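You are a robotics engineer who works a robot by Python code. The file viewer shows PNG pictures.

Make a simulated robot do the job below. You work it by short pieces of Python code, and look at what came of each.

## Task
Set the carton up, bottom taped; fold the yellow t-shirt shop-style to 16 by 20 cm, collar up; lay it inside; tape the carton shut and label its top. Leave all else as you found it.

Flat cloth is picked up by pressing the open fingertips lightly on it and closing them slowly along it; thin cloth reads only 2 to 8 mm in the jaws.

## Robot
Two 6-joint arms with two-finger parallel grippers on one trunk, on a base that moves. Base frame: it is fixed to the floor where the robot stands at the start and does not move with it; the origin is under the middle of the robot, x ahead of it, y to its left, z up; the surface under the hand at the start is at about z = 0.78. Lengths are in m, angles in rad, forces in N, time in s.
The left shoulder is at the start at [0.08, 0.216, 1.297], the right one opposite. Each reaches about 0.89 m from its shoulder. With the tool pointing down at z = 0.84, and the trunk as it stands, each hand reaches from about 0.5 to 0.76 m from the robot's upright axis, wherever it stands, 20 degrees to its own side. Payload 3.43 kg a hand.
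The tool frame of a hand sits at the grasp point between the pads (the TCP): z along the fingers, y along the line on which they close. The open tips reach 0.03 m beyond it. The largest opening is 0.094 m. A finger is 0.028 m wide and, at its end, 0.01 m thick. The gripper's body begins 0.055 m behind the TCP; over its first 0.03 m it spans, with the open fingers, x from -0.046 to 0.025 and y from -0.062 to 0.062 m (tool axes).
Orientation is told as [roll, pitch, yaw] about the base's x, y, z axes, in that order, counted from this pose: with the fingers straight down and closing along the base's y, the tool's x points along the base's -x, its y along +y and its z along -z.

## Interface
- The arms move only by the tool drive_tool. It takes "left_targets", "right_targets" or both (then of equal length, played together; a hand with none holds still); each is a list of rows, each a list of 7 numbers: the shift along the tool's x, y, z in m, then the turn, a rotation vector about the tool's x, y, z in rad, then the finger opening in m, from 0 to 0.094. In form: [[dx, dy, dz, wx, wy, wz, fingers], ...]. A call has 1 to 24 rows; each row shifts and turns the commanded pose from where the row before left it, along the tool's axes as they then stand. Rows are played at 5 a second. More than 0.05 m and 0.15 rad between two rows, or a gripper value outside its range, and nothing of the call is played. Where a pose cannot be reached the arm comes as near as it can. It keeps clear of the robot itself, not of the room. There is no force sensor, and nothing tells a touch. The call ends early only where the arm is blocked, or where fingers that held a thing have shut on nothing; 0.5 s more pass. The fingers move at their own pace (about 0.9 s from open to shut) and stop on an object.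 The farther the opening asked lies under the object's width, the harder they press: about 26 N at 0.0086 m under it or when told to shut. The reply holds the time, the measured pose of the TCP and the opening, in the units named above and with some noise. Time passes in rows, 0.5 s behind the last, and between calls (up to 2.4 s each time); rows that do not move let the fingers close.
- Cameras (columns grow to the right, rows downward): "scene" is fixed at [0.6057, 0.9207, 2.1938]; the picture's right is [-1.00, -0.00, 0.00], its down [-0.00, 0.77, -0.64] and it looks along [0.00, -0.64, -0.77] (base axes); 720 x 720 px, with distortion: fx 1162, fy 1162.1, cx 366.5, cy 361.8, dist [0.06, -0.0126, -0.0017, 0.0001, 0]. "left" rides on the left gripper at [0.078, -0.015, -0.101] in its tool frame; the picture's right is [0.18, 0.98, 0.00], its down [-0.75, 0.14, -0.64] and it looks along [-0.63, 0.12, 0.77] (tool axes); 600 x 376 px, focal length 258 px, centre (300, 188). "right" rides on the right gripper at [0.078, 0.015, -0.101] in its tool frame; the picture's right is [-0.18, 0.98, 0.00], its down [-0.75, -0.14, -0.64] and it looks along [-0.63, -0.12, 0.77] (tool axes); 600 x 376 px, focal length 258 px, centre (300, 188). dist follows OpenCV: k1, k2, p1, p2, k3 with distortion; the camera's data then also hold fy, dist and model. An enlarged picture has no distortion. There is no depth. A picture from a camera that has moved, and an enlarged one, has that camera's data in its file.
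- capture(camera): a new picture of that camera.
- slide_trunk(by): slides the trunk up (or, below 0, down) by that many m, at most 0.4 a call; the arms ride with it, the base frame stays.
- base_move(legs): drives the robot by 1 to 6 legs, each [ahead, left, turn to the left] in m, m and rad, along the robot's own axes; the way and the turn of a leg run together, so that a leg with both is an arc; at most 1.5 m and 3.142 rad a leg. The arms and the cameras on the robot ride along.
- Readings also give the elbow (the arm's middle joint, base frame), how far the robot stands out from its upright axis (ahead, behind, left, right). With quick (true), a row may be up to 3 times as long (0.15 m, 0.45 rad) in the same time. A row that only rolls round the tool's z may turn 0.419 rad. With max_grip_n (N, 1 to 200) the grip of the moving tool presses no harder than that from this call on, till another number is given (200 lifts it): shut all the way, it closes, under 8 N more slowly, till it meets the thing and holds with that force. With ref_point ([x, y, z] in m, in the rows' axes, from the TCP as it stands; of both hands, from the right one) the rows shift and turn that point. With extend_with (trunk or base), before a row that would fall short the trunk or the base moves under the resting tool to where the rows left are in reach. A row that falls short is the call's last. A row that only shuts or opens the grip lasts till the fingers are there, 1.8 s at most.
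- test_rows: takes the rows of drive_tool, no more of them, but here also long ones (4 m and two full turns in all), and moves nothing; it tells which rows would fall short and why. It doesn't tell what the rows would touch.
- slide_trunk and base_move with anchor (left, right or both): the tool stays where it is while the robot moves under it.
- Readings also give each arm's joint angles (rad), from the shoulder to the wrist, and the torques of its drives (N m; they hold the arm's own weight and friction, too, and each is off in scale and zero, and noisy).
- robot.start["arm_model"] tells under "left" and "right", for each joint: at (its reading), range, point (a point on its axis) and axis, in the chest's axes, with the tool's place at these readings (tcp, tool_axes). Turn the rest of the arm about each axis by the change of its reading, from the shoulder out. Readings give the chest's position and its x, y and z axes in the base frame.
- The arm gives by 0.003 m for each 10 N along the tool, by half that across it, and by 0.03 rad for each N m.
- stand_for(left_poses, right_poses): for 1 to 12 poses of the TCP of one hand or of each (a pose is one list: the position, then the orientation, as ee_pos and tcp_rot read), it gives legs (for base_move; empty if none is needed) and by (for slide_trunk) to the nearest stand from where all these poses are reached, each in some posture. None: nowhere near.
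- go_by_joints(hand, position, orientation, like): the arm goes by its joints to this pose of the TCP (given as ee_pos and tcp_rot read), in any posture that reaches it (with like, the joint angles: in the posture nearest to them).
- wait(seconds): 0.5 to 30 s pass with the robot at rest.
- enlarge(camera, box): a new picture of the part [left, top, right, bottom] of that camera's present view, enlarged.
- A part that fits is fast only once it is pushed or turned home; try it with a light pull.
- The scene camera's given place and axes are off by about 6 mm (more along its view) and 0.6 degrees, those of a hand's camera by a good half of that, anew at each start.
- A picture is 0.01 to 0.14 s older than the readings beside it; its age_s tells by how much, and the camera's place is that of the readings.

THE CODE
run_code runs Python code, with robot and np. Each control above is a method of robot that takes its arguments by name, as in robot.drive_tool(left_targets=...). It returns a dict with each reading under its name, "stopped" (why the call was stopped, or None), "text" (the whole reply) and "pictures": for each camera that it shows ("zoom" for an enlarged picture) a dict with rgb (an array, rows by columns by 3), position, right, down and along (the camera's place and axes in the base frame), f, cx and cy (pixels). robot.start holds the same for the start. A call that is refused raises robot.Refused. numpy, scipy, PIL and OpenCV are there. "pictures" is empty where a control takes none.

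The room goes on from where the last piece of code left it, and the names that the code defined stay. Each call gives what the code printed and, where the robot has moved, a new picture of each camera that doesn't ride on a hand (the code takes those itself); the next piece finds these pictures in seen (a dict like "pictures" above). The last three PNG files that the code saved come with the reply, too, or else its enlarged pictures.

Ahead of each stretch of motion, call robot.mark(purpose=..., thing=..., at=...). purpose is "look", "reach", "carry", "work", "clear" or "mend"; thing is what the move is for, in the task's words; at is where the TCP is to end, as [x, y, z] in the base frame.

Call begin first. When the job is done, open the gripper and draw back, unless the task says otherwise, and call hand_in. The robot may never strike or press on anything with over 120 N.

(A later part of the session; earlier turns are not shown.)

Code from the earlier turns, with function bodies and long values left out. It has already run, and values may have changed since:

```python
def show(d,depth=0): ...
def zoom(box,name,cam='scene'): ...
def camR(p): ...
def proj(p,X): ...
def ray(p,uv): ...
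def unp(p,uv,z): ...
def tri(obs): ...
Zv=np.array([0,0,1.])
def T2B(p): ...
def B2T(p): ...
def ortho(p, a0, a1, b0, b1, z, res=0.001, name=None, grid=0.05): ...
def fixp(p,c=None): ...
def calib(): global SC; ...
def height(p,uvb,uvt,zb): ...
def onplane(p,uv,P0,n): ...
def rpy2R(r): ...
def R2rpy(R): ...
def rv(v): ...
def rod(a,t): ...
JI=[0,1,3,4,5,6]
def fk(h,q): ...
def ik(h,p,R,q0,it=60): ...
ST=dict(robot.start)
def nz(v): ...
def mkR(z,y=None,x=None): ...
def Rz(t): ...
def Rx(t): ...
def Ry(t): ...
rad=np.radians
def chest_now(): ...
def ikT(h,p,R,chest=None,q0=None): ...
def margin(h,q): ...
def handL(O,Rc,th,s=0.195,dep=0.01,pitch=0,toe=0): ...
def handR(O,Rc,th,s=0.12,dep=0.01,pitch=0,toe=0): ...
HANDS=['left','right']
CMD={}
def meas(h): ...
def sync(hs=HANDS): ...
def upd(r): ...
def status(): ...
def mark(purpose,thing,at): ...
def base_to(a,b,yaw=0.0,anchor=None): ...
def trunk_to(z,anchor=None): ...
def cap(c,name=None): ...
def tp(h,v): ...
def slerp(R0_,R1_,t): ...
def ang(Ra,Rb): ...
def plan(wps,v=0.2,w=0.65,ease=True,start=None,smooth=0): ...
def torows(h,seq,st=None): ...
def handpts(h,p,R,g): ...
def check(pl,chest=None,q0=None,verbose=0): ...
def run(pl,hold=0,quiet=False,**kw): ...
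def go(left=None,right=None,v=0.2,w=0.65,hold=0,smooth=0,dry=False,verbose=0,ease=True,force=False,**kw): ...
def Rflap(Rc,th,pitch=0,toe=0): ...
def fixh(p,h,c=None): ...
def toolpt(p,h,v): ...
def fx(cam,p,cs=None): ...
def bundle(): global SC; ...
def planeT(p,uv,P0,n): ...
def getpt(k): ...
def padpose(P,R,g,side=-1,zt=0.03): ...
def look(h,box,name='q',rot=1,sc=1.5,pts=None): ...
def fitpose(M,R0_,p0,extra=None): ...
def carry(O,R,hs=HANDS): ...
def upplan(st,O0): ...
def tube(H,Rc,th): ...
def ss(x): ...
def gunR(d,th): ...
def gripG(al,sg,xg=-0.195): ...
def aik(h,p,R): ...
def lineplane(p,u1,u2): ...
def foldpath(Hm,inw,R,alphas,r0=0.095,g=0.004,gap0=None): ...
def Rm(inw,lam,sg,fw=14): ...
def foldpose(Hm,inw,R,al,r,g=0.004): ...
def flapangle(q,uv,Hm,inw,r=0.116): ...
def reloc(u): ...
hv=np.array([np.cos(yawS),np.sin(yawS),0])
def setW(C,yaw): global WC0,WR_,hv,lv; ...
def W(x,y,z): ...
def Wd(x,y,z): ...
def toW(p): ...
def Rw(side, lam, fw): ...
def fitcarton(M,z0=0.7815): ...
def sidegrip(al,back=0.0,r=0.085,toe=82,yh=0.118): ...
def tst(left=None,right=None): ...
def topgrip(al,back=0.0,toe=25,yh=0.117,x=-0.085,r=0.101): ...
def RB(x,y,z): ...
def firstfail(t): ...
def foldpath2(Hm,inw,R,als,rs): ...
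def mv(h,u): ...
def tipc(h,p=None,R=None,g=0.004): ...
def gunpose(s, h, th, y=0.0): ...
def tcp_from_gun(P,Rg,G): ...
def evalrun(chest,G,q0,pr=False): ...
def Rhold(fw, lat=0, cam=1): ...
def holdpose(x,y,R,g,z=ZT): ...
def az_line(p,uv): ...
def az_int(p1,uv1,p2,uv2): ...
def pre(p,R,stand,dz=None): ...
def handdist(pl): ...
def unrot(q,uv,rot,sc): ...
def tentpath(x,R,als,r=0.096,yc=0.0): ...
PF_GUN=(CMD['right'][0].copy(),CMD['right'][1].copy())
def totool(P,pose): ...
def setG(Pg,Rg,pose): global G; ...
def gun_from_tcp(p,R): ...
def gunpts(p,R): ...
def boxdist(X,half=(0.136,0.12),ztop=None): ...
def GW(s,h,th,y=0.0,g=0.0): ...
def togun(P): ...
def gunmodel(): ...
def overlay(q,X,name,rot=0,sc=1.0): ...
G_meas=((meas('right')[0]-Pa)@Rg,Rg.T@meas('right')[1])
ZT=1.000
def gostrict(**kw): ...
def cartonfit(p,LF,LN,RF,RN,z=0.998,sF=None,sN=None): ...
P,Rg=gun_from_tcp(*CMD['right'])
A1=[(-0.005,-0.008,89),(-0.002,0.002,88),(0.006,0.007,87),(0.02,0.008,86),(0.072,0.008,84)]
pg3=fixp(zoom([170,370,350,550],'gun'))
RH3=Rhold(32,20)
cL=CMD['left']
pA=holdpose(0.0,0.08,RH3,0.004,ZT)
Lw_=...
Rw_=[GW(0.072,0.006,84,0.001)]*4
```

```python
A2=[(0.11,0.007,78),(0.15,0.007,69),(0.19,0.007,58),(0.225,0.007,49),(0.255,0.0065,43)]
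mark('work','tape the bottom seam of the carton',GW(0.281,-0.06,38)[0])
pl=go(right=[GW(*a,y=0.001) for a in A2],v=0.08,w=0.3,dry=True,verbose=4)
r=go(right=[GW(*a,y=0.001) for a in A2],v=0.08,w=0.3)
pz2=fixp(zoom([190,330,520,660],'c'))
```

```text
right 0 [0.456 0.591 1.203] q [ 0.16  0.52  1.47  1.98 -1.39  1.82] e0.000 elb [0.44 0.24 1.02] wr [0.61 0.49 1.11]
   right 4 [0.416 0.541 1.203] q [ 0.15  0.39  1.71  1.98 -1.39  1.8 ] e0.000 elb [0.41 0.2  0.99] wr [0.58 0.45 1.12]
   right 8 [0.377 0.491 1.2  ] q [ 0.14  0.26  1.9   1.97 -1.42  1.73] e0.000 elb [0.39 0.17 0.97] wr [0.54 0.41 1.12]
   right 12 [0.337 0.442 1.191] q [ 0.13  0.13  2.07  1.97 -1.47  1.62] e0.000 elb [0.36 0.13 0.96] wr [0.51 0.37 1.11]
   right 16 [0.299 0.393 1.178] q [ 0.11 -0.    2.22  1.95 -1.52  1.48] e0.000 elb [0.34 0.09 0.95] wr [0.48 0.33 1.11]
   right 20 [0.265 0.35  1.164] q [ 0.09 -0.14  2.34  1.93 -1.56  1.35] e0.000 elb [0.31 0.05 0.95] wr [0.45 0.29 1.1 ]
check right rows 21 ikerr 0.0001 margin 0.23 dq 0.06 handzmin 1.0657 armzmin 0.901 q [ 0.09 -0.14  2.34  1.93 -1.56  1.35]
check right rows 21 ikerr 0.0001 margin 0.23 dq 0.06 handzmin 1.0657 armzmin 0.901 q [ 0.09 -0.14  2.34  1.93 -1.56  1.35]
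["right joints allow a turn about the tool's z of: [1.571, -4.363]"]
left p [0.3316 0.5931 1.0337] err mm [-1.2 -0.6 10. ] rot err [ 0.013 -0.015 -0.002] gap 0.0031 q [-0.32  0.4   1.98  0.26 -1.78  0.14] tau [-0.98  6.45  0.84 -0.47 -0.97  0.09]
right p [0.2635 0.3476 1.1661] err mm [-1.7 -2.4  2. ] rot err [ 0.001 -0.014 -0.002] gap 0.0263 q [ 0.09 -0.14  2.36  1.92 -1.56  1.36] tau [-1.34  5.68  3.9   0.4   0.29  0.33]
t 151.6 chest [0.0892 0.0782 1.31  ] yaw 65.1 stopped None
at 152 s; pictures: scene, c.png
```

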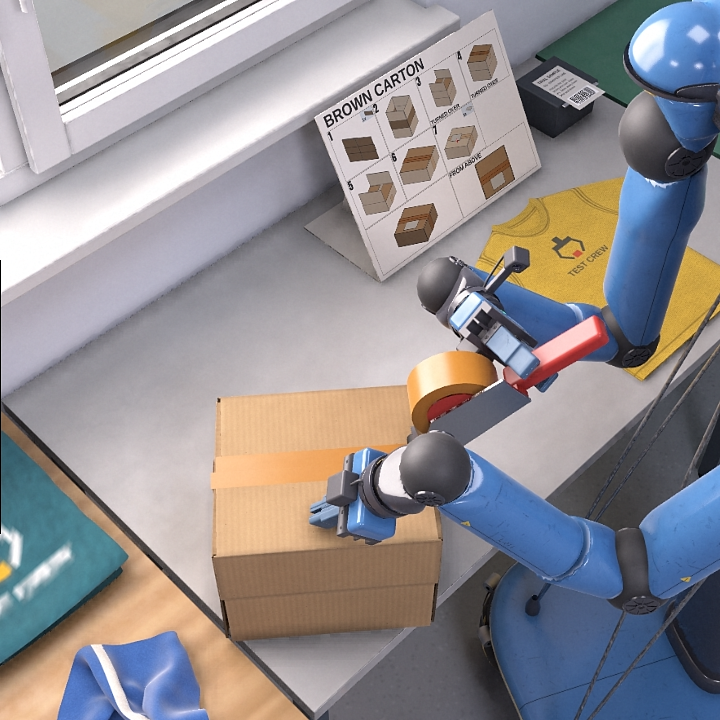

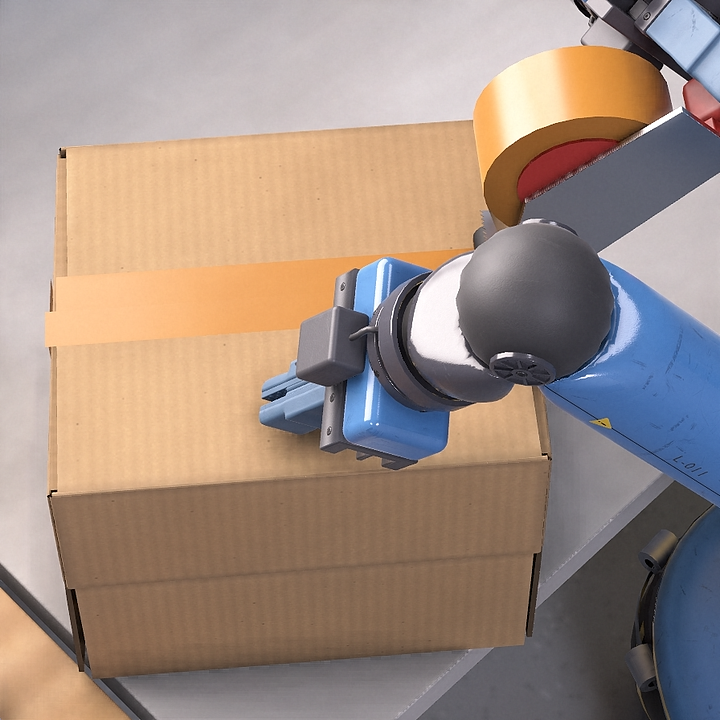

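```python
A3=[(0.268,0.005,41),(0.276,0.002,39),(0.281,-0.004,38),(0.282,-0.015,38),(0.282,-0.060,38)]
pl=go(right=[GW(*a,y=0.001) for a in A3],v=0.04,w=0.3,dry=True,verbose=4)
r=go(right=[GW(*a,y=0.001) for a in A3],v=0.04,w=0.3,hold=0)
pz2=fixp(zoom([340,370,560,590],'c')); pr_=cap('right')
```

```text
right 0 [0.263 0.347 1.163] q [ 0.09 -0.15  2.35  1.93 -1.56  1.35] e0.000 elb [0.31 0.05 0.95] wr [0.45 0.29 1.1 ]
   right 4 [0.245 0.325 1.15 ] q [ 0.07 -0.23  2.39  1.91 -1.59  1.25] e0.000 elb [0.3  0.02 0.95] wr [0.43 0.27 1.1 ]
   right 8 [0.24  0.318 1.122] q [ 0.07 -0.29  2.35  1.9  -1.63  1.13] e0.000 elb [0.29 0.   0.95] wr [0.43 0.26 1.07]
   right 12 [0.24  0.318 1.091] q [ 0.07 -0.32  2.27  1.9  -1.66  1.03] e0.000 elb [ 0.28 -0.01  0.95] wr [0.43 0.26 1.04]
   right 13 [0.24  0.318 1.087] q [ 0.07 -0.32  2.26  1.89 -1.67  1.01] e0.000 elb [ 0.28 -0.01  0.95] wr [0.43 0.26 1.03]
check right rows 14 ikerr 0.0001 margin 0.17 dq 0.03 handzmin 0.9913 armzmin 0.901 q [ 0.07 -0.32  2.26  1.89 -1.67  1.01]
check right rows 14 ikerr 0.0001 margin 0.17 dq 0.03 handzmin 0.9913 armzmin 0.901 q [ 0.07 -0.32  2.26  1.89 -1.67  1.01]
["right joints allow a turn about the tool's z of: [1.92, -4.014]"]
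left p [0.3316 0.5931 1.0337] err mm [-1.2 -0.6 10. ] rot err [ 0.013 -0.015  0.   ] gap 0.0031 q [-0.32  0.4   1.98  0.26 -1.78  0.14] tau [-0.1   6.71  0.65 -0.41 -0.9   0.09]
right p [0.2388 0.3155 1.0877] err mm [-1.5 -3.   1. ] rot err [-0.019 -0.    -0.003] gap 0.0263 q [ 0.07 -0.34  2.27  1.89 -1.66  1.03] tau [ 0.08  4.32  5.48  0.97  0.5  -0.78]
t 154.6 chest [0.0892 0.0782 1.31  ] yaw 65.1 stopped None
at 155 s; pictures: scene, c.png, right.png
```

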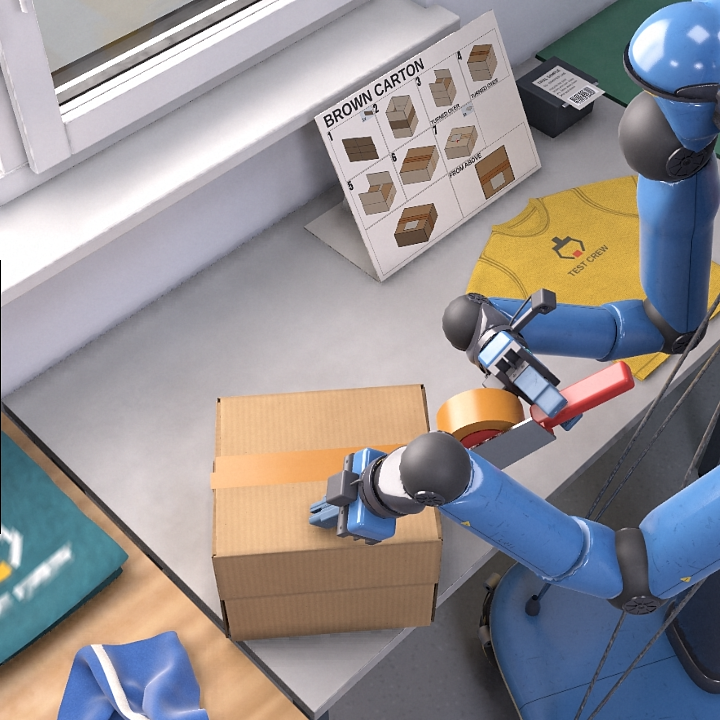

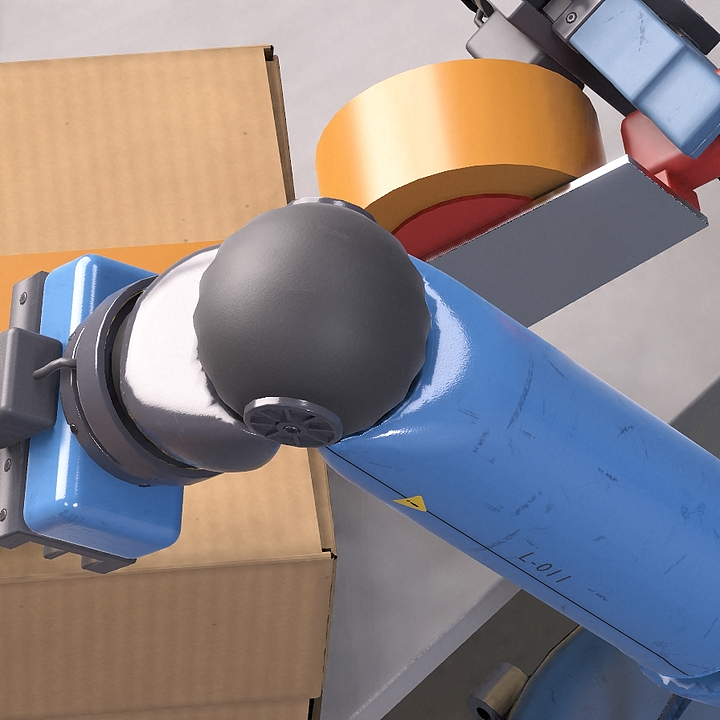

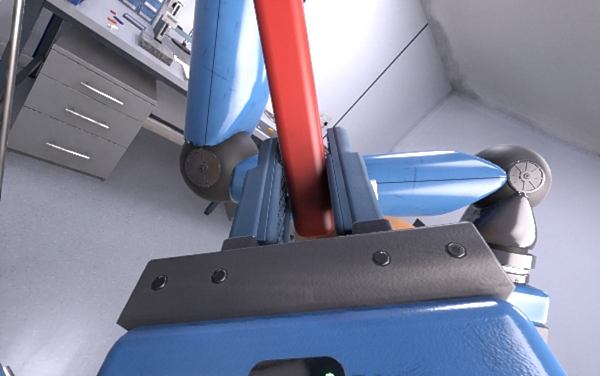

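```python
def bladef(th): return -0.0116*np.cos(rad(th))+0.025*np.sin(rad(th))
A4=[(0.274+max(0.012,bladef(th))-0.0045,-0.060,th) for th in (46,54,62)]
for fw,lat in [(15,35),(20,35),(20,42)]:
    R=Rhold(fw,lat); p=holdpose(0.0,0.08,R,0.004,ZT-0.008); q,e,P=ikT('left',p,R)
    print(fw,lat,q[JI].round(2),e,toW(P[4]).round(3),proj(fixp(seen['scene']),T2B(np.array([P[4],P[2],W(-0.14,0,0.965)]))).round(0).tolist())
print(toW(CMD['left'][0]), tipc('left').round(3))
```

```text
15 35 [-0.2   0.55  1.69  0.65 -1.92  0.21] 1.0121053569815693e-05 [-0.038  0.206  1.187] [[369.0, 523.0], [606.0, 578.0], [434.0, 474.0]]
20 35 [-0.2   0.5   1.76  0.62 -1.87  0.17] 3.7161725684207442e-06 [-0.055  0.203  1.185] [[386.0, 521.0], [616.0, 580.0], [434.0, 474.0]]
20 42 [-0.16  0.5   1.71  0.76 -1.83  0.14] 7.39980676311835e-05 [-0.05   0.226  1.17 ] [[382.0, 548.0], [620.0, 588.0], [434.0, 474.0]]
[-0.0033  0.0888  1.0237] [[ 0.021  0.071  1.02 ]
 [ 0.024  0.09   1.015]
 [-0.002  0.071  1.005]
 [ 0.001  0.09   1.   ]]
at 155 s; pictures: none, as the robot has not moved
```

```python
Ls=[Rhold(28,27),Rhold(24,35),Rhold(20,42)]
Lw_=[(holdpose(0.0,0.08,R,0.004,ZT-d),R,0.004) for R,d in zip(Ls,(0.007,0.0065,0.006))]
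mark('work','cut the tape',GW(*A4[-1])[0])
r=go(left=Lw_,right=[GW(*a,y=0.001) for a in A4],v=0.06,w=0.3,hold=1)
pz2=fixp(zoom([380,380,530,530],'c'))
```

```text
check left rows 9 ikerr 0.0000 margin 0.17 dq 0.07 handzmin 0.9894 armzmin 1.068 q [-0.16  0.5   1.71  0.76 -1.84  0.15]
check right rows 9 ikerr 0.0001 margin 0.31 dq 0.07 handzmin 0.9937 armzmin 0.903 q [ 0.09 -0.2   2.21  1.97 -1.49  1.47]
["left joints allow a turn about the tool's z of: [3.142, -2.793]", "right joints allow a turn about the tool's z of: [1.396, -4.363]"]
left p [0.3317 0.6026 1.0316] err mm [-1.4  0.1  7. ] rot err [ 0.012 -0.021  0.001] gap 0.0029 q [-0.15  0.5   1.74  0.77 -1.83  0.15] tau [-2.03 11.57  3.03 -0.25 -1.07  0.07]
right p [0.2781 0.3651 1.1326] err mm [-3.6 -5.9  5. ] rot err [-0.019  0.     0.001] gap 0.0266 q [ 0.1  -0.22  2.24  1.96 -1.48  1.51] tau [ 1.72  6.31  1.75 -1.    1.03 -1.12]
t 157.0 chest [0.0885 0.0777 1.3101] yaw 65.1 stopped None
at 157 s; pictures: scene, c.png
```

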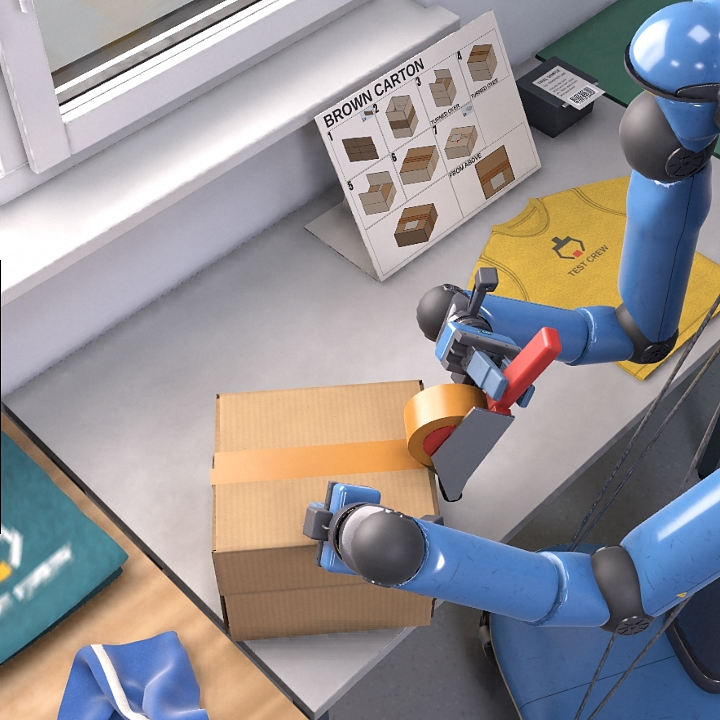

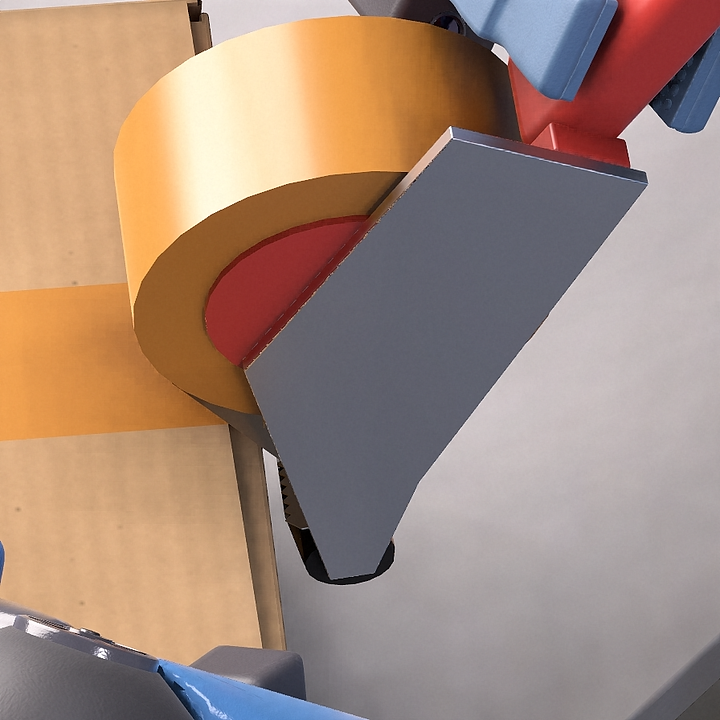

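```python
p,R=meas('right'); Rg=R@G_meas[1].T; P=p-Rg@G_meas[0]; print(toW(P),np.degrees(np.arcsin(-Rg[2,0])))
box=np.array([W(-0.137,y,z) for y in np.linspace(-0.03,0.03,5) for z in (0.996,0.97,0.945)])
pz3=fixp(zoom([410,440,490,520],'c2')); overlay(pz3,np.vstack([gunmodel()@Rg.T+P,box]),'c',0,1.3)
```

```text
[-0.1574  0.0032  0.947 ] 62.43980262772808
at 157 s; pictures: c2.png, c.png
```

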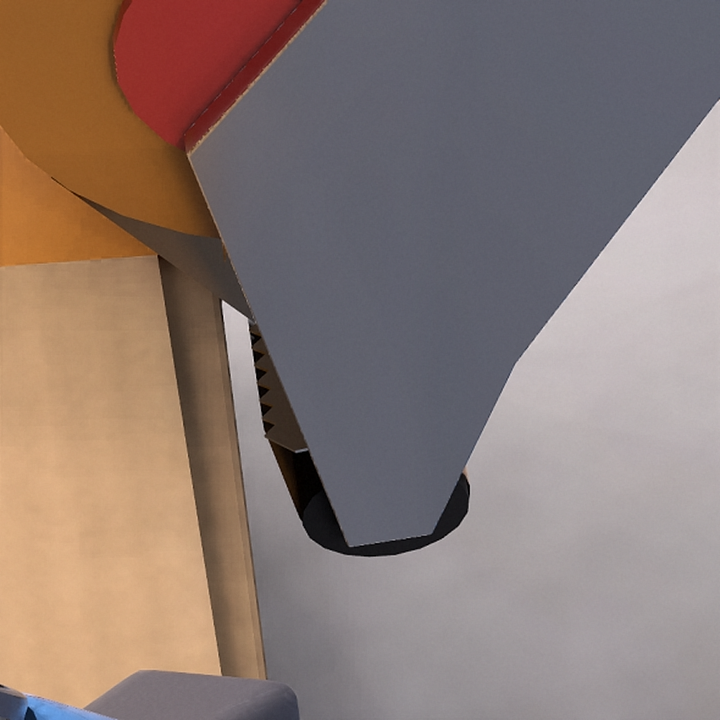

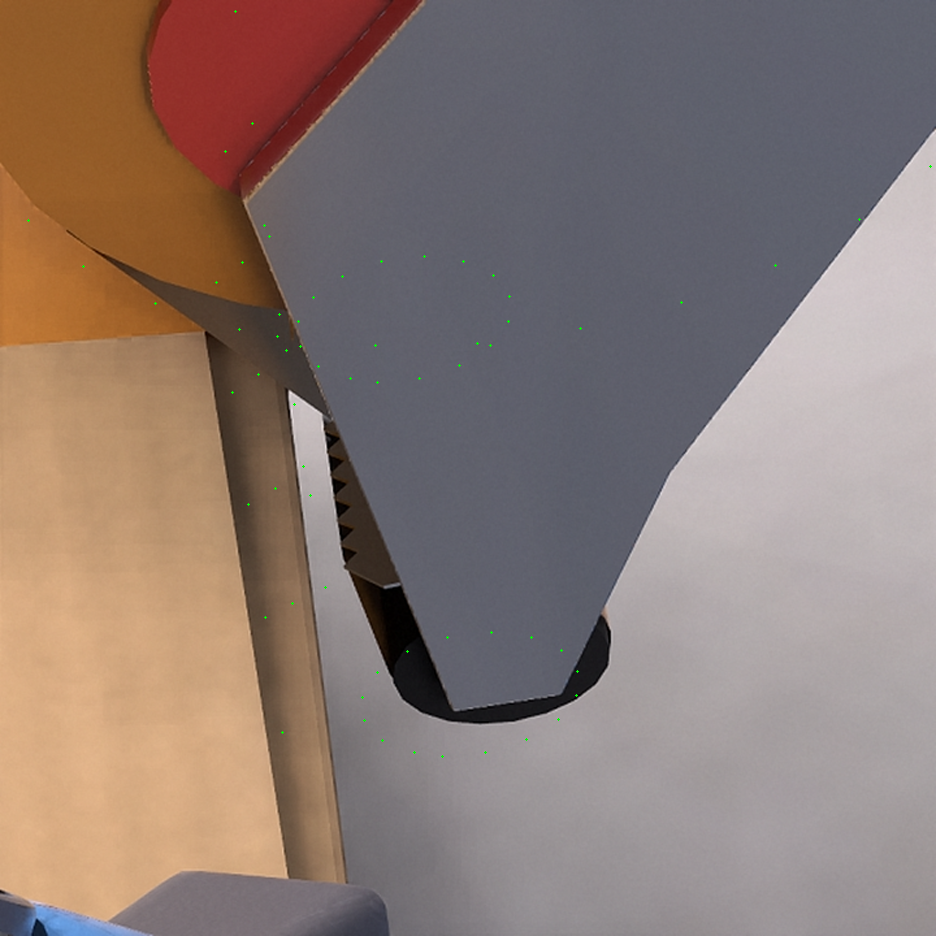

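```python
def sq_pose(h,C,yaw,phi,z,gap):
    """fingertips on the long wall; phi: roll of the carton about lv (0 camera down, pi camera up); gap: tips' distance from the wall"""
    s=1 if h=='left' else -1; hv_=Rz(yaw)[:,0]; lv_=Rz(yaw)[:,1]
    xt=-Zv*np.cos(phi)-hv_*np.sin(phi); R=mkR(-s*lv_,x=xt)
    return np.array([C[0],C[1],z])+s*lv_*(0.120+gap+0.03),R
yaw0=np.arctan2(hv[1],hv[0]); C0=WC0.copy(); C1=np.array([0.46,0.46,0]); yaw1=rad(50)
SEQ=[(0,0,0.93,0.03),(0,0,0.93,-0.004),(0.15,0,0.99,-0.004),(0.3,30,1.015,-0.004),(0.6,90,1.015,-0.004),(0.9,150,0.97,-0.004),(1,180,0.90,-0.004),(1,180,0.852,-0.004),(1,180,0.852,0.03)]
for z in (1.2,1.24,1.28):
  for h,q0 in(('left',[0.1,0.6,0,1.2,1.6,-1.8,-1.5]),('right',[-0.4,0.6,0,1.2,1.6,-1.8,-1.5])):
    q=np.array(q0,float); out=[]
    if h=='right': q[4]=1.6; q[6]=-1.5
    else: q[4]=1.6*1
    best=None
    for q5 in (1.6,-1.6):
      for q7 in (1.5,-1.5):
        q=np.array(q0,float); q[4]=q5; q[6]=q7; out=[]
        for u,ph,zz,gp in SEQ:
            p,R=sq_pose(h,C0+(C1-C0)*u,yaw0+(yaw1-yaw0)*u,rad(ph),zz,gp); q,e,P=ikT(h,p,R,[0.089,0.078,z,rad(65.1)],q); out.append((e,margin(h,q),q[JI].copy(),P[2]))
        sc=(round(max(o[0] for o in out),3),-min(o[1] for o in out))
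        if best is None or sc<best[0]: best=(sc,out)
    print(z,h,best[0],best[1][0][2].round(2),best[1][4][2].round(2),best[1][-1][2].round(2),'elbow',best[1][3][3].round(2),best[1][-1][3].round(2))
```

```text
1.2 left (np.float64(0.0), np.float64(-0.08529608472024397)) [ 0.12  0.64  1.04  1.61 -1.92 -1.46] [-0.03  0.57  1.43  1.66 -1.77  0.44] [-0.04  0.51  1.03  1.56 -1.8   1.53] elbow [0.02 0.46 0.92] [0.02 0.43 0.9 ]
1.2 right (np.float64(0.036), np.float64(-0.0)) [ 0.58  0.31  1.58  1.68 -1.9  -1.24] [ 0.64  0.35  1.8   1.79 -1.9   0.62] [ 0.8   0.3   1.34  1.61 -2.01  1.66] elbow [0.45 0.14 0.87] [0.45 0.11 0.87]
1.24 left (np.float64(0.0), np.float64(-0.08328501021974932)) [ 0.12  0.65  0.89  1.56 -1.92 -1.6 ] [-0.03  0.54  1.36  1.64 -1.78  0.33] [-0.04  0.54  0.83  1.53 -1.79  1.37] elbow [0.02 0.45 0.96] [0.03 0.44 0.95]
1.24 right (np.float64(0.036), np.float64(-0.0)) [ 0.58  0.29  1.48  1.64 -1.91 -1.36] [ 0.64  0.3   1.73  1.75 -1.92  0.5 ] [ 0.8   0.32  1.19  1.54 -2.01  1.5 ] elbow [0.44 0.14 0.91] [0.46 0.11 0.91]
1.28 left (np.float64(0.0), np.float64(-0.08998979661505002)) [ 0.12  0.7   0.68  1.5  -1.92 -1.78] [-0.03  0.52  1.26  1.62 -1.78  0.22] [-0.04  0.64  0.52  1.48 -1.78  1.15] elbow [0.02 0.45 0.99] [0.04 0.46 1.01]
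1.28 right (np.float64(0.032), np.float64(-0.0)) [ 0.58  0.29  1.35  1.6  -1.91 -1.49] [ 0.64  0.27  1.65  1.71 -1.94  0.37] [ 0.8   0.35  1.01  1.45 -2.01  1.33] elbow [0.43 0.13 0.94] [0.47 0.11 0.95]
at 157 s; pictures: none, as the robot has not moved
```

```python
def evalturn(C1,yaw1,z):
    res=[]
    for h,q0 in(('left',[0.12,0.65,0,0.9,1.56,-1.9,-1.6]),('right',[0.58,0.29,0,1.48,1.64,-1.9,-1.36])):
        q=np.array(q0,float); we=0; mm=9
        for u,ph,zz,gp in SEQ:
            p,R=sq_pose(h,C0+(C1-C0)*u,yaw0+(yaw1-yaw0)*u,rad(ph),zz,gp); q,e,P=ikT(h,p,R,[0.089,0.078,z,rad(65.1)],q); we=max(we,e); mm=min(mm,margin(h,q))
        res+=[round(float(we),3),round(float(mm),2)]
    return res
for C1_ in [(0.46,0.46),(0.45,0.48),(0.46,0.49),(0.47,0.47),(0.44,0.50)]:
    for yw in (38,42,46): print(C1_,yw,evalturn(np.array(C1_+(0,)),rad(yw),1.25))
```

```text
(0.46, 0.46) 38 [0.038, 0.0, 0.0, 0.02]
(0.46, 0.46) 42 [0.019, 0.08, 0.006, 0.0]
(0.46, 0.46) 46 [0.0, 0.08, 0.021, 0.0]
(0.45, 0.48) 38 [0.05, 0.07, 0.0, 0.08]
(0.45, 0.48) 42 [0.028, 0.0, 0.0, 0.04]
(0.45, 0.48) 46 [0.006, 0.08, 0.003, 0.0]
(0.46, 0.49) 38 [0.061, 0.0, 0.0, 0.1]
(0.46, 0.49) 42 [0.041, 0.08, 0.0, 0.05]
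(0.46, 0.49) 46 [0.018, 0.04, 0.0, 0.01]
(0.47, 0.47) 38 [0.051, 0.08, 0.0, 0.04]
(0.47, 0.47) 42 [0.029, 0.08, 0.0, 0.0]
(0.47, 0.47) 46 [0.006, 0.08, 0.016, 0.0]
(0.44, 0.5) 38 [0.062, 0.02, 0.0, 0.1]
(0.44, 0.5) 42 [0.039, 0.0, 0.0, 0.09]
(0.44, 0.5) 46 [0.021, 0.08, 0.0, 0.04]
at 157 s; pictures: none, as the robot has not moved
```

```python
for z in (1.21,1.17):
  for C1_ in [(0.45,0.48),(0.44,0.49),(0.445,0.475),(0.44,0.50)]:
    print(z,C1_,[(yw,evalturn(np.array(C1_+(0,)),rad(yw),z)) for yw in (42,44,46)])
```

```text
1.21 (0.45, 0.48) [(42, [0.005, 0.08, 0.0, 0.04]), (44, [0.0, 0.08, 0.0, 0.02]), (46, [0.0, 0.08, 0.003, 0.0])]
1.21 (0.44, 0.49) [(42, [0.011, 0.07, 0.0, 0.07]), (44, [0.0, 0.08, 0.0, 0.05]), (46, [0.0, 0.08, 0.0, 0.02])]
1.21 (0.445, 0.475) [(42, [0.0, 0.08, 0.0, 0.03]), (44, [0.0, 0.08, 0.0, 0.01]), (46, [0.0, 0.08, 0.005, 0.0])]
1.21 (0.44, 0.5) [(42, [0.019, 0.07, 0.0, 0.09]), (44, [0.007, 0.07, 0.0, 0.07]), (46, [0.0, 0.08, 0.0, 0.04])]
1.17 (0.45, 0.48) [(42, [0.0, 0.07, 0.0, 0.05]), (44, [0.0, 0.09, 0.0, 0.02]), (46, [0.0, 0.09, 0.0, 0.0])]
1.17 (0.44, 0.49) [(42, [0.0, 0.05, 0.0, 0.08]), (44, [0.0, 0.07, 0.0, 0.05]), (46, [0.0, 0.09, 0.0, 0.03])]
1.17 (0.445, 0.475) [(42, [0.0, 0.07, 0.0, 0.04]), (44, [0.0, 0.09, 0.0, 0.02]), (46, [0.0, 0.09, 0.002, 0.0])]
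1.17 (0.44, 0.5) [(42, [0.0, 0.05, 0.0, 0.1]), (44, [0.0, 0.07, 0.0, 0.07]), (46, [0.0, 0.09, 0.0, 0.05])]
at 157 s; pictures: none, as the robot has not moved
```

```python
C1=np.array([0.445,0.485,0]); yaw1=rad(44); ZC_TURN=1.19
w1=GW(0.305,-0.04,58,0.0)
hov=(PF_GUN[0]+np.array([-0.008,-0.004,0.05]),PF_GUN[1],0.0)
def mix(A,B,u,d=(0,0,0),ur=None): return (A[0]*(1-u)+B[0]*u+np.array(d),slerp(A[1],B[1],u if ur is None else ur),A[2]*(1-u)+B[2]*u)
Rw_=[w1,mix(w1,hov,0.15,Wd(-0.03,-0.05,0.075),0.2),mix(w1,hov,0.45,Wd(-0.01,-0.07,0.075),0.52),mix(w1,hov,0.8,Wd(0,-0.03,0.04),0.88),hov,(PF_GUN[0]+[0,0,0.001],PF_GUN[1],0.0)]
cL=CMD['left']+(0.004,)
pS,RS=sq_pose('left',C0,yaw0,0,0.93+1.31-ZC_TURN,0.035); eL=(pS,RS,0.094)
uL=(cL[0]+Wd(0,0.008,0.03),cL[1],0.01)
Lw_=[(cL[0]+[0,0,0.004],cL[1],0.004),uL,mix(uL,eL,0.5,Wd(0,0.01,0.02),0.45),mix(uL,eL,0.9,Wd(0,0.01,0.005),0.85),eL,eL]
pl=go(left=Lw_,right=Rw_,v=[0.08,0.18,0.22,0.22,0.18,0.07],w=0.68,smooth=1,dry=True,verbose=3)
print([(round(boxdist(gunpts(p,R)),3),round(boxdist(handpts('right',p,R,0.026)),3)) for p,R,g in pl['right']])
print([round(boxdist(handpts('left',*x)),3) for x in pl['left']])
```

```text
left 0 [0.333 0.602 1.026] q [-0.16  0.5   1.71  0.76 -1.84  0.15] e0.000 elb [0.04 0.41 1.01] wr [0.2  0.64 1.17]
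   left 3 [0.331 0.604 1.039] q [-0.15  0.52  1.73  0.77 -1.87  0.17] e0.000 elb [0.04 0.42 1.02] wr [0.19 0.64 1.19]
   left 6 [0.317 0.614 1.059] q [-0.09  0.52  1.74  0.88 -1.85  0.05] e0.000 elb [0.03 0.43 1.02] wr [0.17 0.66 1.19]
   left 9 [0.292 0.633 1.069] q [ 0.03  0.5   1.67  1.15 -1.77 -0.34] e0.000 elb [0.01 0.43 1.01] wr [0.12 0.69 1.16]
   left 12 [0.274 0.646 1.065] q [ 0.11  0.52  1.5   1.38 -1.77 -0.75] e0.000 elb [-0.    0.44  1.01] wr [0.09 0.73 1.12]
   left 15 [0.26  0.656 1.056] q [ 0.14  0.58  1.25  1.55 -1.85 -1.15] e0.000 elb [-0.01  0.46  1.03] wr [0.09 0.76 1.08]
   left 18 [0.259 0.656 1.051] q [ 0.13  0.63  1.1   1.61 -1.91 -1.37] e0.000 elb [-0.    0.47  1.04] wr [0.1  0.78 1.06]
   left 21 [0.259 0.656 1.05 ] q [ 0.13  0.65  1.05  1.62 -1.93 -1.43] e0.000 elb [0.   0.48 1.04] wr [0.1  0.78 1.05]
   left 23 [0.259 0.656 1.05 ] q [ 0.13  0.65  1.05  1.62 -1.93 -1.43] e0.000 elb [0.   0.48 1.04] wr [0.1  0.78 1.05]
check left rows 24 ikerr 0.0001 margin 0.08 dq 0.14 handzmin 0.9921 armzmin 1.069 q [ 0.13  0.65  1.05  1.62 -1.93 -1.43]
   right 0 [0.276 0.364 1.132] q [ 0.09 -0.21  2.23  1.96 -1.49  1.47] e0.000 elb [0.3  0.02 0.95] wr [0.45 0.29 1.05]
   right 3 [0.302 0.332 1.157] q [ 0.29 -0.24  2.41  1.92 -1.57  1.69] e0.000 elb [0.29 0.02 0.95] wr [0.47 0.23 1.1 ]
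   right 6 [0.404 0.324 1.158] q [ 0.65 -0.04  2.42  1.84 -1.78  2.11] e0.000 elb [0.34 0.07 0.95] wr [0.55 0.18 1.15]
   right 9 [0.515 0.353 1.109] q [ 0.73  0.17  2.2   1.56 -1.93  2.17] e0.000 elb [0.41 0.1  0.96] wr [0.63 0.19 1.16]
   right 12 [0.611 0.395 1.042] q [ 0.68  0.32  1.95  1.12 -1.95  2.12] e0.000 elb [0.45 0.13 0.98] wr [0.69 0.24 1.15]
   right 15 [0.698 0.442 0.968] q [ 0.57  0.48  1.6   0.65 -1.84  2.07] e0.000 elb [0.49 0.17 1.01] wr [0.74 0.33 1.13]
   right 18 [0.764 0.481 0.893] q [ 0.52  0.67  1.1   0.44 -1.57  2.01] e0.000 elb [0.52 0.21 1.05] wr [0.79 0.39 1.07]
   right 21 [0.788 0.495 0.842] q [ 0.51  0.8   0.71  0.4  -1.34  1.94] e0.000 elb [0.55 0.23 1.08] wr [0.8  0.41 1.03]
   right 23 [0.791 0.496 0.822] q [ 0.51  0.85  0.54  0.42 -1.23  1.89] e0.000 elb [0.56 0.23 1.1 ] wr [0.81 0.41 1.01]
check right rows 24 ikerr 0.0001 margin 0.04 dq 0.19 handzmin 0.7889 armzmin 0.888 q [ 0.51  0.85  0.54  0.42 -1.23  1.89]
[(np.float64(0.003), np.float64(0.079)), (np.float64(0.008), np.float64(0.088)), (np.float64(0.011), np.float64(0.1)), (np.float64(0.014), np.float64(0.113)), (np.float64(0.012), np.float64(0.136)), (np.float64(0.016), np.float64(0.143)), (np.float64(0.045), np.float64(0.138)), (np.float64(0.063), np.float64(0.122)), (np.float64(0.081), np.float64(0.107)), (np.float64(0.091), np.float64(0.1)), (np.float64(0.091), np.float64(0.099)), (np.float64(0.095), np.float64(0.101)), (np.float64(0.075), np.float64(0.1)), (np.float64(0.057), np.float64(0.107)), (np.float64(0.062), np.float64(0.121)), (np.float64(0.078), np.float64(0.135)), (np.float64(0.098), np.float64(0.145)), (np.float64(0.121), np.float64(0.156)), (np.float64(0.144), np.float64(0.169)), (np.float64(0.162), np.float64(0.173)), (np.float64(0.169), np.float64(0.177)), (np.float64(0.171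), np.float64(0.178)), (np.float64(0.173), np.float64(0.179)), (np.float64(0.174), np.float64(0.18))]
[np.float64(-0.008), np.float64(-0.006), np.float64(-0.002), np.float64(0.005), np.float64(0.012), np.float64(0.018), np.float64(0.021), np.float64(0.023), np.float64(0.027), np.float64(0.033), np.float64(0.039), np.float64(0.043), np.float64(0.045), np.float64(0.048), np.float64(0.05), np.float64(0.052), np.float64(0.052), np.float64(0.051), np.float64(0.051), np.float64(0.051), np.float64(0.05), np.float64(0.05), np.float64(0.05), np.float64(0.05)]
at 157 s; pictures: none, as the robot has not moved
```

```python
Rw_[0]=w1=GW(0.313,-0.04,58,0.0); Rw_[1]=mix(w1,hov,0.15,Wd(-0.03,-0.05,0.075),0.2)
mark('carry','tape gun back to its place',PF_GUN[0])
r=go(left=Lw_,right=Rw_,v=[0.08,0.18,0.22,0.22,0.18,0.07],w=0.68,smooth=1)
pz2=fixp(zoom([170,360,470,660],'c')); pg2=fixp(zoom([125,275,295,445],'gun'))
```

```text
check left rows 24 ikerr 0.0001 margin 0.08 dq 0.14 handzmin 0.9919 armzmin 1.069 q [ 0.13  0.65  1.05  1.62 -1.93 -1.43]
check right rows 24 ikerr 0.0001 margin 0.04 dq 0.20 handzmin 0.7889 armzmin 0.888 q [ 0.51  0.85  0.54  0.42 -1.23  1.89]
["left joints allow a turn about the tool's z of: [1.571, -4.363]", "right joints allow a turn about the tool's z of: [1.047, -4.887]"]
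left p [0.2598 0.6564 1.0498] err mm [ 0.4  0.5 -0.2] rot err [-0.     0.002  0.002] gap 0.0916 q [ 0.13  0.64  1.08  1.62 -1.93 -1.42] tau [-0.63 25.92  7.37  1.16  0.2   0.02]
right p [0.7941 0.4886 0.8239] err mm [ 2.9 -7.9  1.9] rot err [ 0.001 -0.005 -0.003] gap 0.0263 q [ 0.53  0.8   0.66  0.41 -1.29  1.91] tau [-1.09 23.03  5.99  0.03 -0.1  -0.17]
t 162.3 chest [0.091  0.0809 1.31  ] yaw 65.1 stopped None
at 162 s; pictures: scene, c.png, gun.png
```

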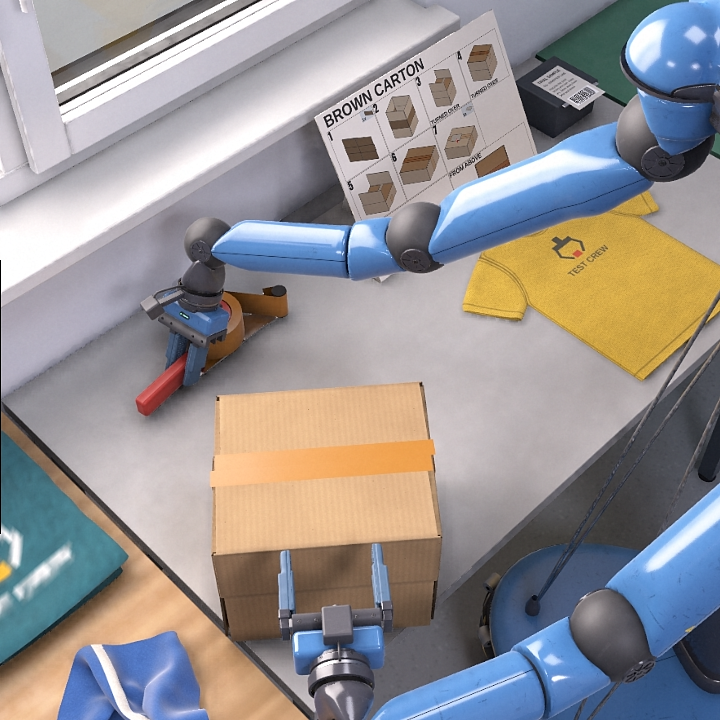

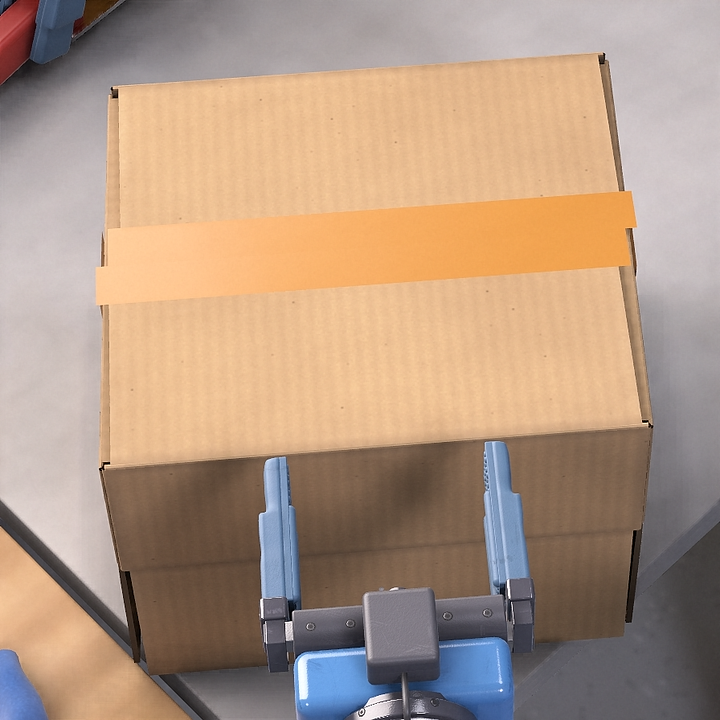

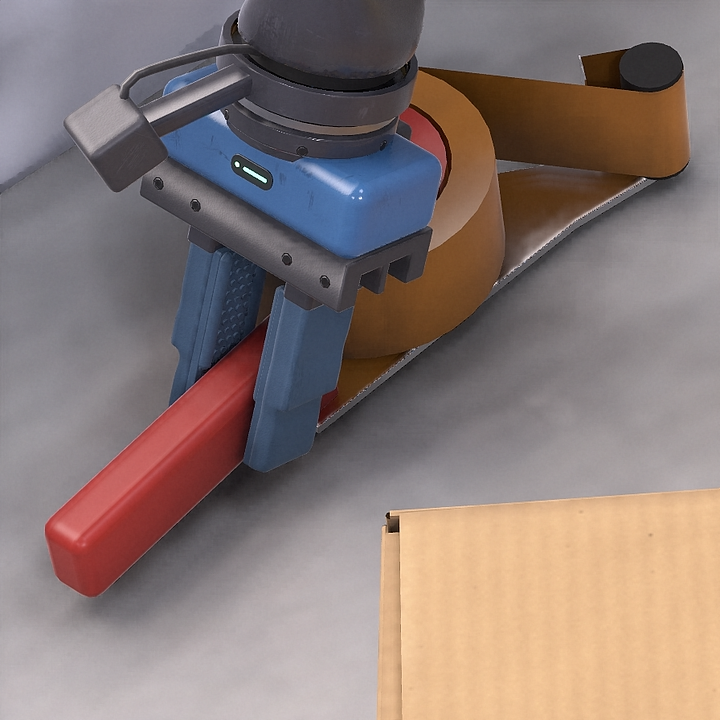

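```python
sync(['right'])
c_,a_=cartonfit(pz2,(102,466),(650,425),(113,89),(603,56))
setW(W(c_[0],c_[1],0),np.arctan2(hv[1],hv[0])+a_); C0=WC0.copy(); yaw0=np.arctan2(hv[1],hv[0]); print(C0,np.degrees(yaw0))
def fkT(h,q,chest=None):
    c,Rc=chest_now() if chest is None else (np.array(chest[:3],float),Rz(chest[3]))
    pp,RR,P,A=fk(h,q); return Rc@pp+c,Rc@RR
def jpath(h,A,B,qA0,qB0,us,chest=None):
    qa,ea,_=ikT(h,A[0],A[1],chest,qA0); qb,eb,_=ikT(h,B[0],B[1],chest,qB0); assert max(ea,eb)<1e-3,(ea,eb)
    print('jpath',qa[JI].round(2),qb[JI].round(2))
    return [fkT(h,qa+(qb-qa)*u,chest)+(A[2]+(B[2]-A[2])*u,) for u in us]
cR=CMD['right']; d0=(cR[0]+[-0.001,0.003,-0.003],cR[1],0.0); PF2=d0
up=(d0[0]+np.array([-0.003,-0.008,0.07]),cR[1],0.055)
pS,RS=sq_pose('right',C0,yaw0,0,0.93+1.31-ZC_TURN,0.035); eR=(pS,RS,0.094)
J=jpath('right',up,eR,ST['right_joint angles'],[0.58,0.29,0,1.48,1.64,-1.9,-1.36],[0.17,0.33,0.5,0.67,0.83])
J=[(p+np.array([0,0,0.04*np.sin(np.pi*(i+1)/6)]),R,g) for i,(p,R,g) in enumerate(J)]
Rw_=[d0,(d0[0],d0[1],0.055),(d0[0],d0[1],0.055),up]+J+[eR]
pl=go(right=Rw_,v=[0.03,0.1,0.1,0.12]+[0.2]*6,w=0.72,dry=True,verbose=3)
print([round(boxdist(handpts('right',*x)),3) for x in pl['right']]); print([x[0].round(2).tolist() for x in pl['right'][:6]],[round(x[2],3) for x in pl['right'][:6]])
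```

```text
[0.1392 0.1141 0.998 ]
[-0.1326  0.1135  0.998 ]
[ 0.1333 -0.1234  0.998 ]
[-0.1365 -0.1239  0.998 ]
centre [ 0.0008 -0.0049  0.998 ] long dir 0.11 short dir -1.17
[0.409  0.5389 0.    ] 51.84296620640387
jpath [ 0.53  0.74  0.98  0.4  -1.53  2.01] [ 0.6   0.32  1.6   1.7  -1.92 -1.2 ]
   right 0 [0.793 0.491 0.822] q [ 0.52  0.81  0.63  0.41 -1.27  1.9 ] e0.000 elb [0.56 0.23 1.09] wr [0.81 0.41 1.01]
   right 3 [0.793 0.49  0.832] q [ 0.52  0.79  0.7   0.41 -1.32  1.92] e0.000 elb [0.55 0.22 1.08] wr [0.81 0.41 1.02]
   right 6 [0.785 0.485 0.895] q [ 0.53  0.72  1.01  0.42 -1.55  1.94] e0.000 elb [0.54 0.21 1.06] wr [0.8  0.4  1.08]
   right 9 [0.754 0.493 0.919] q [ 0.54  0.68  1.13  0.59 -1.63  1.57] e0.000 elb [0.53 0.21 1.05] wr [0.79 0.38 1.09]
   right 12 [0.725 0.497 0.944] q [ 0.55  0.63  1.23  0.75 -1.69  1.21] e0.000 elb [0.52 0.2  1.04] wr [0.79 0.37 1.09]
   right 15 [0.696 0.497 0.969] q [ 0.56  0.59  1.32  0.91 -1.74  0.85] e0.000 elb [0.51 0.19 1.03] wr [0.78 0.36 1.1 ]
   right 18 [0.667 0.494 0.992] q [ 0.56  0.55  1.38  1.07 -1.78  0.5 ] e0.000 elb [0.51 0.18 1.02] wr [0.77 0.35 1.1 ]
   right 21 [0.641 0.485 1.01 ] q [ 0.57  0.5   1.45  1.22 -1.8   0.13] e0.000 elb [0.49 0.17 1.01] wr [0.76 0.34 1.09]
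   right 24 [0.615 0.473 1.025] q [ 0.58  0.45  1.5   1.37 -1.82 -0.24] e0.000 elb [0.48 0.16 1.  ] wr [0.74 0.32 1.08]
   right 27 [0.589 0.457 1.037] q [ 0.59  0.4   1.54  1.5  -1.86 -0.62] e0.000 elb [0.47 0.15 0.99] wr [0.73 0.31 1.07]
   right 30 [0.566 0.435 1.046] q [ 0.6   0.34  1.58  1.64 -1.89 -1.01] e0.000 elb [0.45 0.14 0.98] wr [0.72 0.3  1.05]
   right 32 [0.554 0.425 1.05 ] q [ 0.6   0.32  1.59  1.7  -1.92 -1.2 ] e0.000 elb [0.45 0.14 0.98] wr [0.72 0.3  1.05]
check right rows 33 ikerr 0.0000 margin 0.09 dq 0.13 handzmin 0.7877 armzmin 0.887 q [ 0.6   0.32  1.59  1.7  -1.92 -1.2 ]
[np.float64(0.18), np.float64(0.179), np.float64(0.179), np.float64(0.176), np.float64(0.176), np.float64(0.176), np.float64(0.17), np.float64(0.16), np.float64(0.151), np.float64(0.144), np.float64(0.137), np.float64(0.132), np.float64(0.126), np.float64(0.121), np.float64(0.109), np.float64(0.096), np.float64(0.082), np.float64(0.071), np.float64(0.063), np.float64(0.061), np.float64(0.06), np.float64(0.059), np.float64(0.059), np.float64(0.059), np.float64(0.059), np.float64(0.059), np.float64(0.057), np.float64(0.052), np.float64(0.049), np.float64(0.046), np.float64(0.046), np.float64(0.048), np.float64(0.05)]
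[[0.79, 0.49, 0.82], [0.79, 0.49, 0.82], [0.79, 0.49, 0.82], [0.79, 0.49, 0.83], [0.79, 0.49, 0.86], [0.79, 0.48, 0.88]] [np.float64(0.0), np.float64(0.019), np.float64(0.043), np.float64(0.055), np.float64(0.055), np.float64(0.055)]
at 162 s; pictures: none, as the robot has not moved
```

```python
mark('clear','tape gun',up[0])
r=run({'right':[d0,(d0[0],d0[1],0.055)]},quiet=True); PF2=meas('right'); PF2c=CMD['right']
mark('reach','carton, to turn it over',sq_pose('right',C0,yaw0,0,0.93,0.0)[0])
r=go(right=[up]+J+[eR],v=[0.14]+[0.2]*6,w=0.73)
if not r['stopped']: r=trunk_to(ZC_TURN)
pz2=fixp(zoom([170,300,500,660],'c')); pg2=fixp(zoom([125,275,295,445],'gun'))
```

```text
["right joints allow a turn about the tool's z of: [1.047, -4.887]"]
check right rows 30 ikerr 0.0001 margin 0.09 dq 0.15 handzmin 0.8011 armzmin 0.901 q [ 0.6   0.32  1.59  1.7  -1.92 -1.21]
["right joints allow a turn about the tool's z of: [2.269, -3.491]"]
["right joints allow a turn about the tool's z of: [4.189, -1.745]"]
left p [0.2594 0.6562 1.0501] err mm [0.  0.3 0.1] rot err [ 0.     0.002 -0.   ] gap 0.0916 q [ 0.13  0.64  1.08  1.62 -1.93 -1.42] tau [-0.15 24.85  7.11  1.14  0.15  0.08]
right p [0.5537 0.4267 1.0519] err mm [-0.8  2.1  1.9] rot err [-0.015 -0.006 -0.004] gap 0.0932 q [ 0.6   0.32  1.61  1.69 -1.91 -1.19] tau [-0.81 14.    4.55  0.61  0.1  -0.11]
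t 171.3 chest [0.0903 0.0806 1.31  ] yaw 65.1 stopped None
left p [0.2593 0.6566 0.9305] err mm [0. 0. 0.] rot err [0. 0. 0.] gap 0.0916 q [ 0.13  0.64  1.08  1.62 -1.93 -1.42] tau [-0.75 24.11  7.24  1.09  0.22 -0.02]
right p [0.5536 0.4271 0.9322] err mm [0. 0. 0.] rot err [0. 0. 0.] gap 0.0932 q [ 0.59  0.32  1.61  1.69 -1.91 -1.18] tau [-1.35 13.68  3.87  0.53  0.17 -0.15]
t 173.3 chest [0.0901 0.0802 1.1897] yaw 65.1 stopped None
at 173 s; pictures: scene, c.png, gun.png
```

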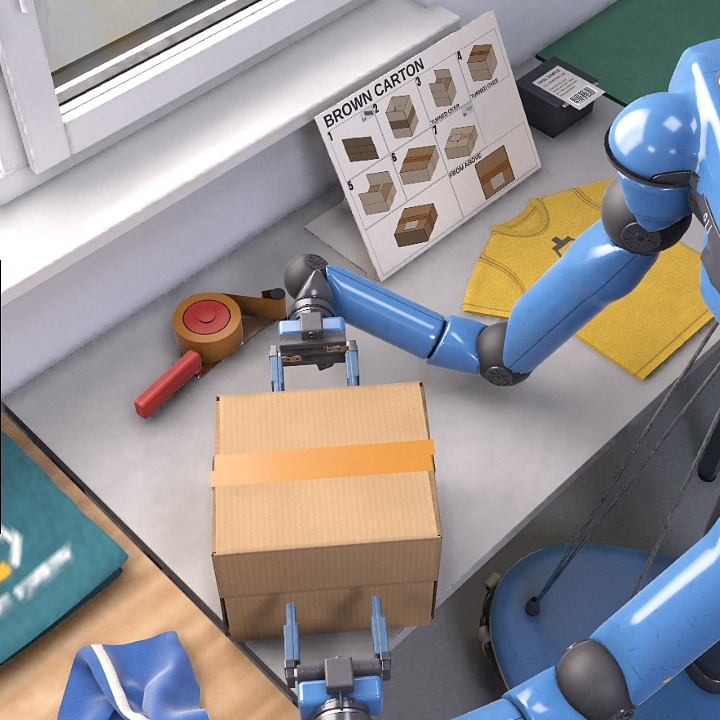

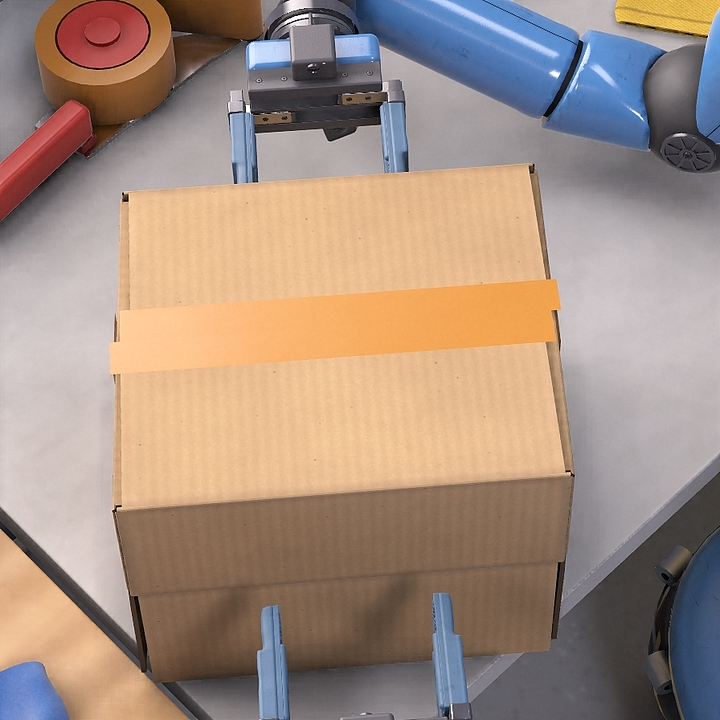

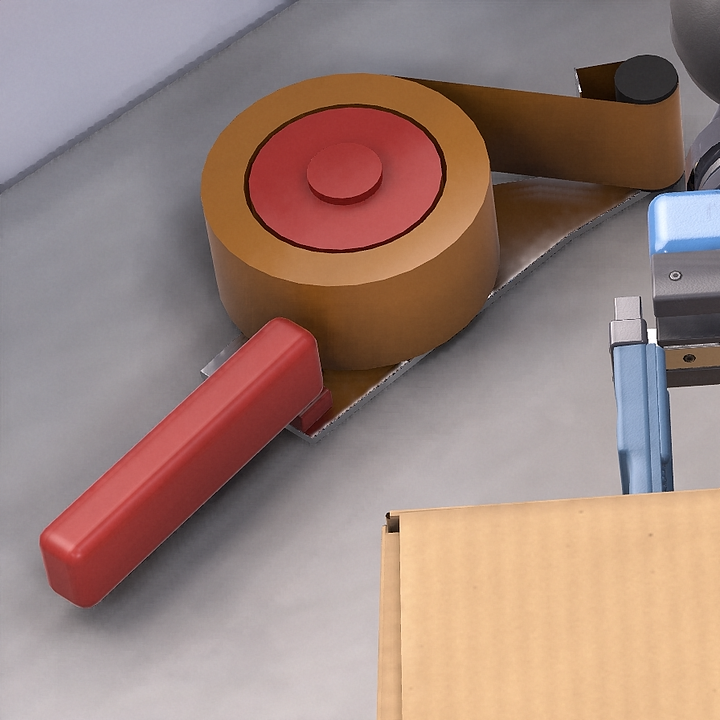

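```python
def SQ(u,ph,zz,gp): return [sq_pose(h,C0+(C1-C0)*u,yaw0+(yaw1-yaw0)*u,rad(ph),zz,gp)+(0.094,) for h in ('left','right')]
def two(seq): X=[SQ(*s) for s in seq]; return dict(left=[x[0] for x in X],right=[x[1] for x in X])
r=go(**two([(0,0,0.93,0.008),(0,0,0.93,-0.004)]),v=[0.07,0.03],hold=1)
for h in HANDS: print(h,toW(meas(h)[0]),(WR_.T@meas(h)[1]).round(3).tolist())
pz2=fixp(zoom([170,300,500,660],'c')); pl_=cap('left'); pr_=cap('right')
```

```text
check left rows 6 ikerr 0.0000 margin 0.09 dq 0.02 handzmin 0.9050 armzmin 9.000 q [ 0.05  0.59  1.16  1.62 -1.85 -1.38]
check right rows 6 ikerr 0.0000 margin 0.11 dq 0.02 handzmin 0.8320 armzmin 0.808 q [ 0.52  0.29  1.64  1.67 -1.84 -1.2 ]
["left joints allow a turn about the tool's z of: [1.571, -4.363]", "right joints allow a turn about the tool's z of: [4.189, -1.745]"]
left p [0.2896 0.632  0.9298] err mm [-4.6  2.9 -0.2] rot err [0.001 0.002 0.005] gap 0.0918 q [ 0.06  0.59  1.16  1.62 -1.86 -1.38] tau [-10.07  22.38   6.48   1.11   0.18   0.07]
right p [0.5272 0.4458 0.9293] err mm [ 3.4 -2.9 -0.7] rot err [0.002 0.    0.006] gap 0.0932 q [ 0.53  0.29  1.63  1.68 -1.85 -1.2 ] tau [-5.1  12.72  3.91  0.43  0.36 -0.2 ]
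t 174.8 chest [0.0901 0.0804 1.1896] yaw 65.1 stopped None
left [-0.0006  0.1515  0.9298] [[-0.0, 1.0, 0.005], [0.002, 0.005, -1.0], [-1.0, -0.0, -0.002]]
right [-0.0002 -0.1505  0.9293] [[0.001, -1.0, -0.006], [0.001, -0.006, 1.0], [-1.0, -0.001, 0.001]]
at 175 s; pictures: scene, c.png, left.png, right.png
```

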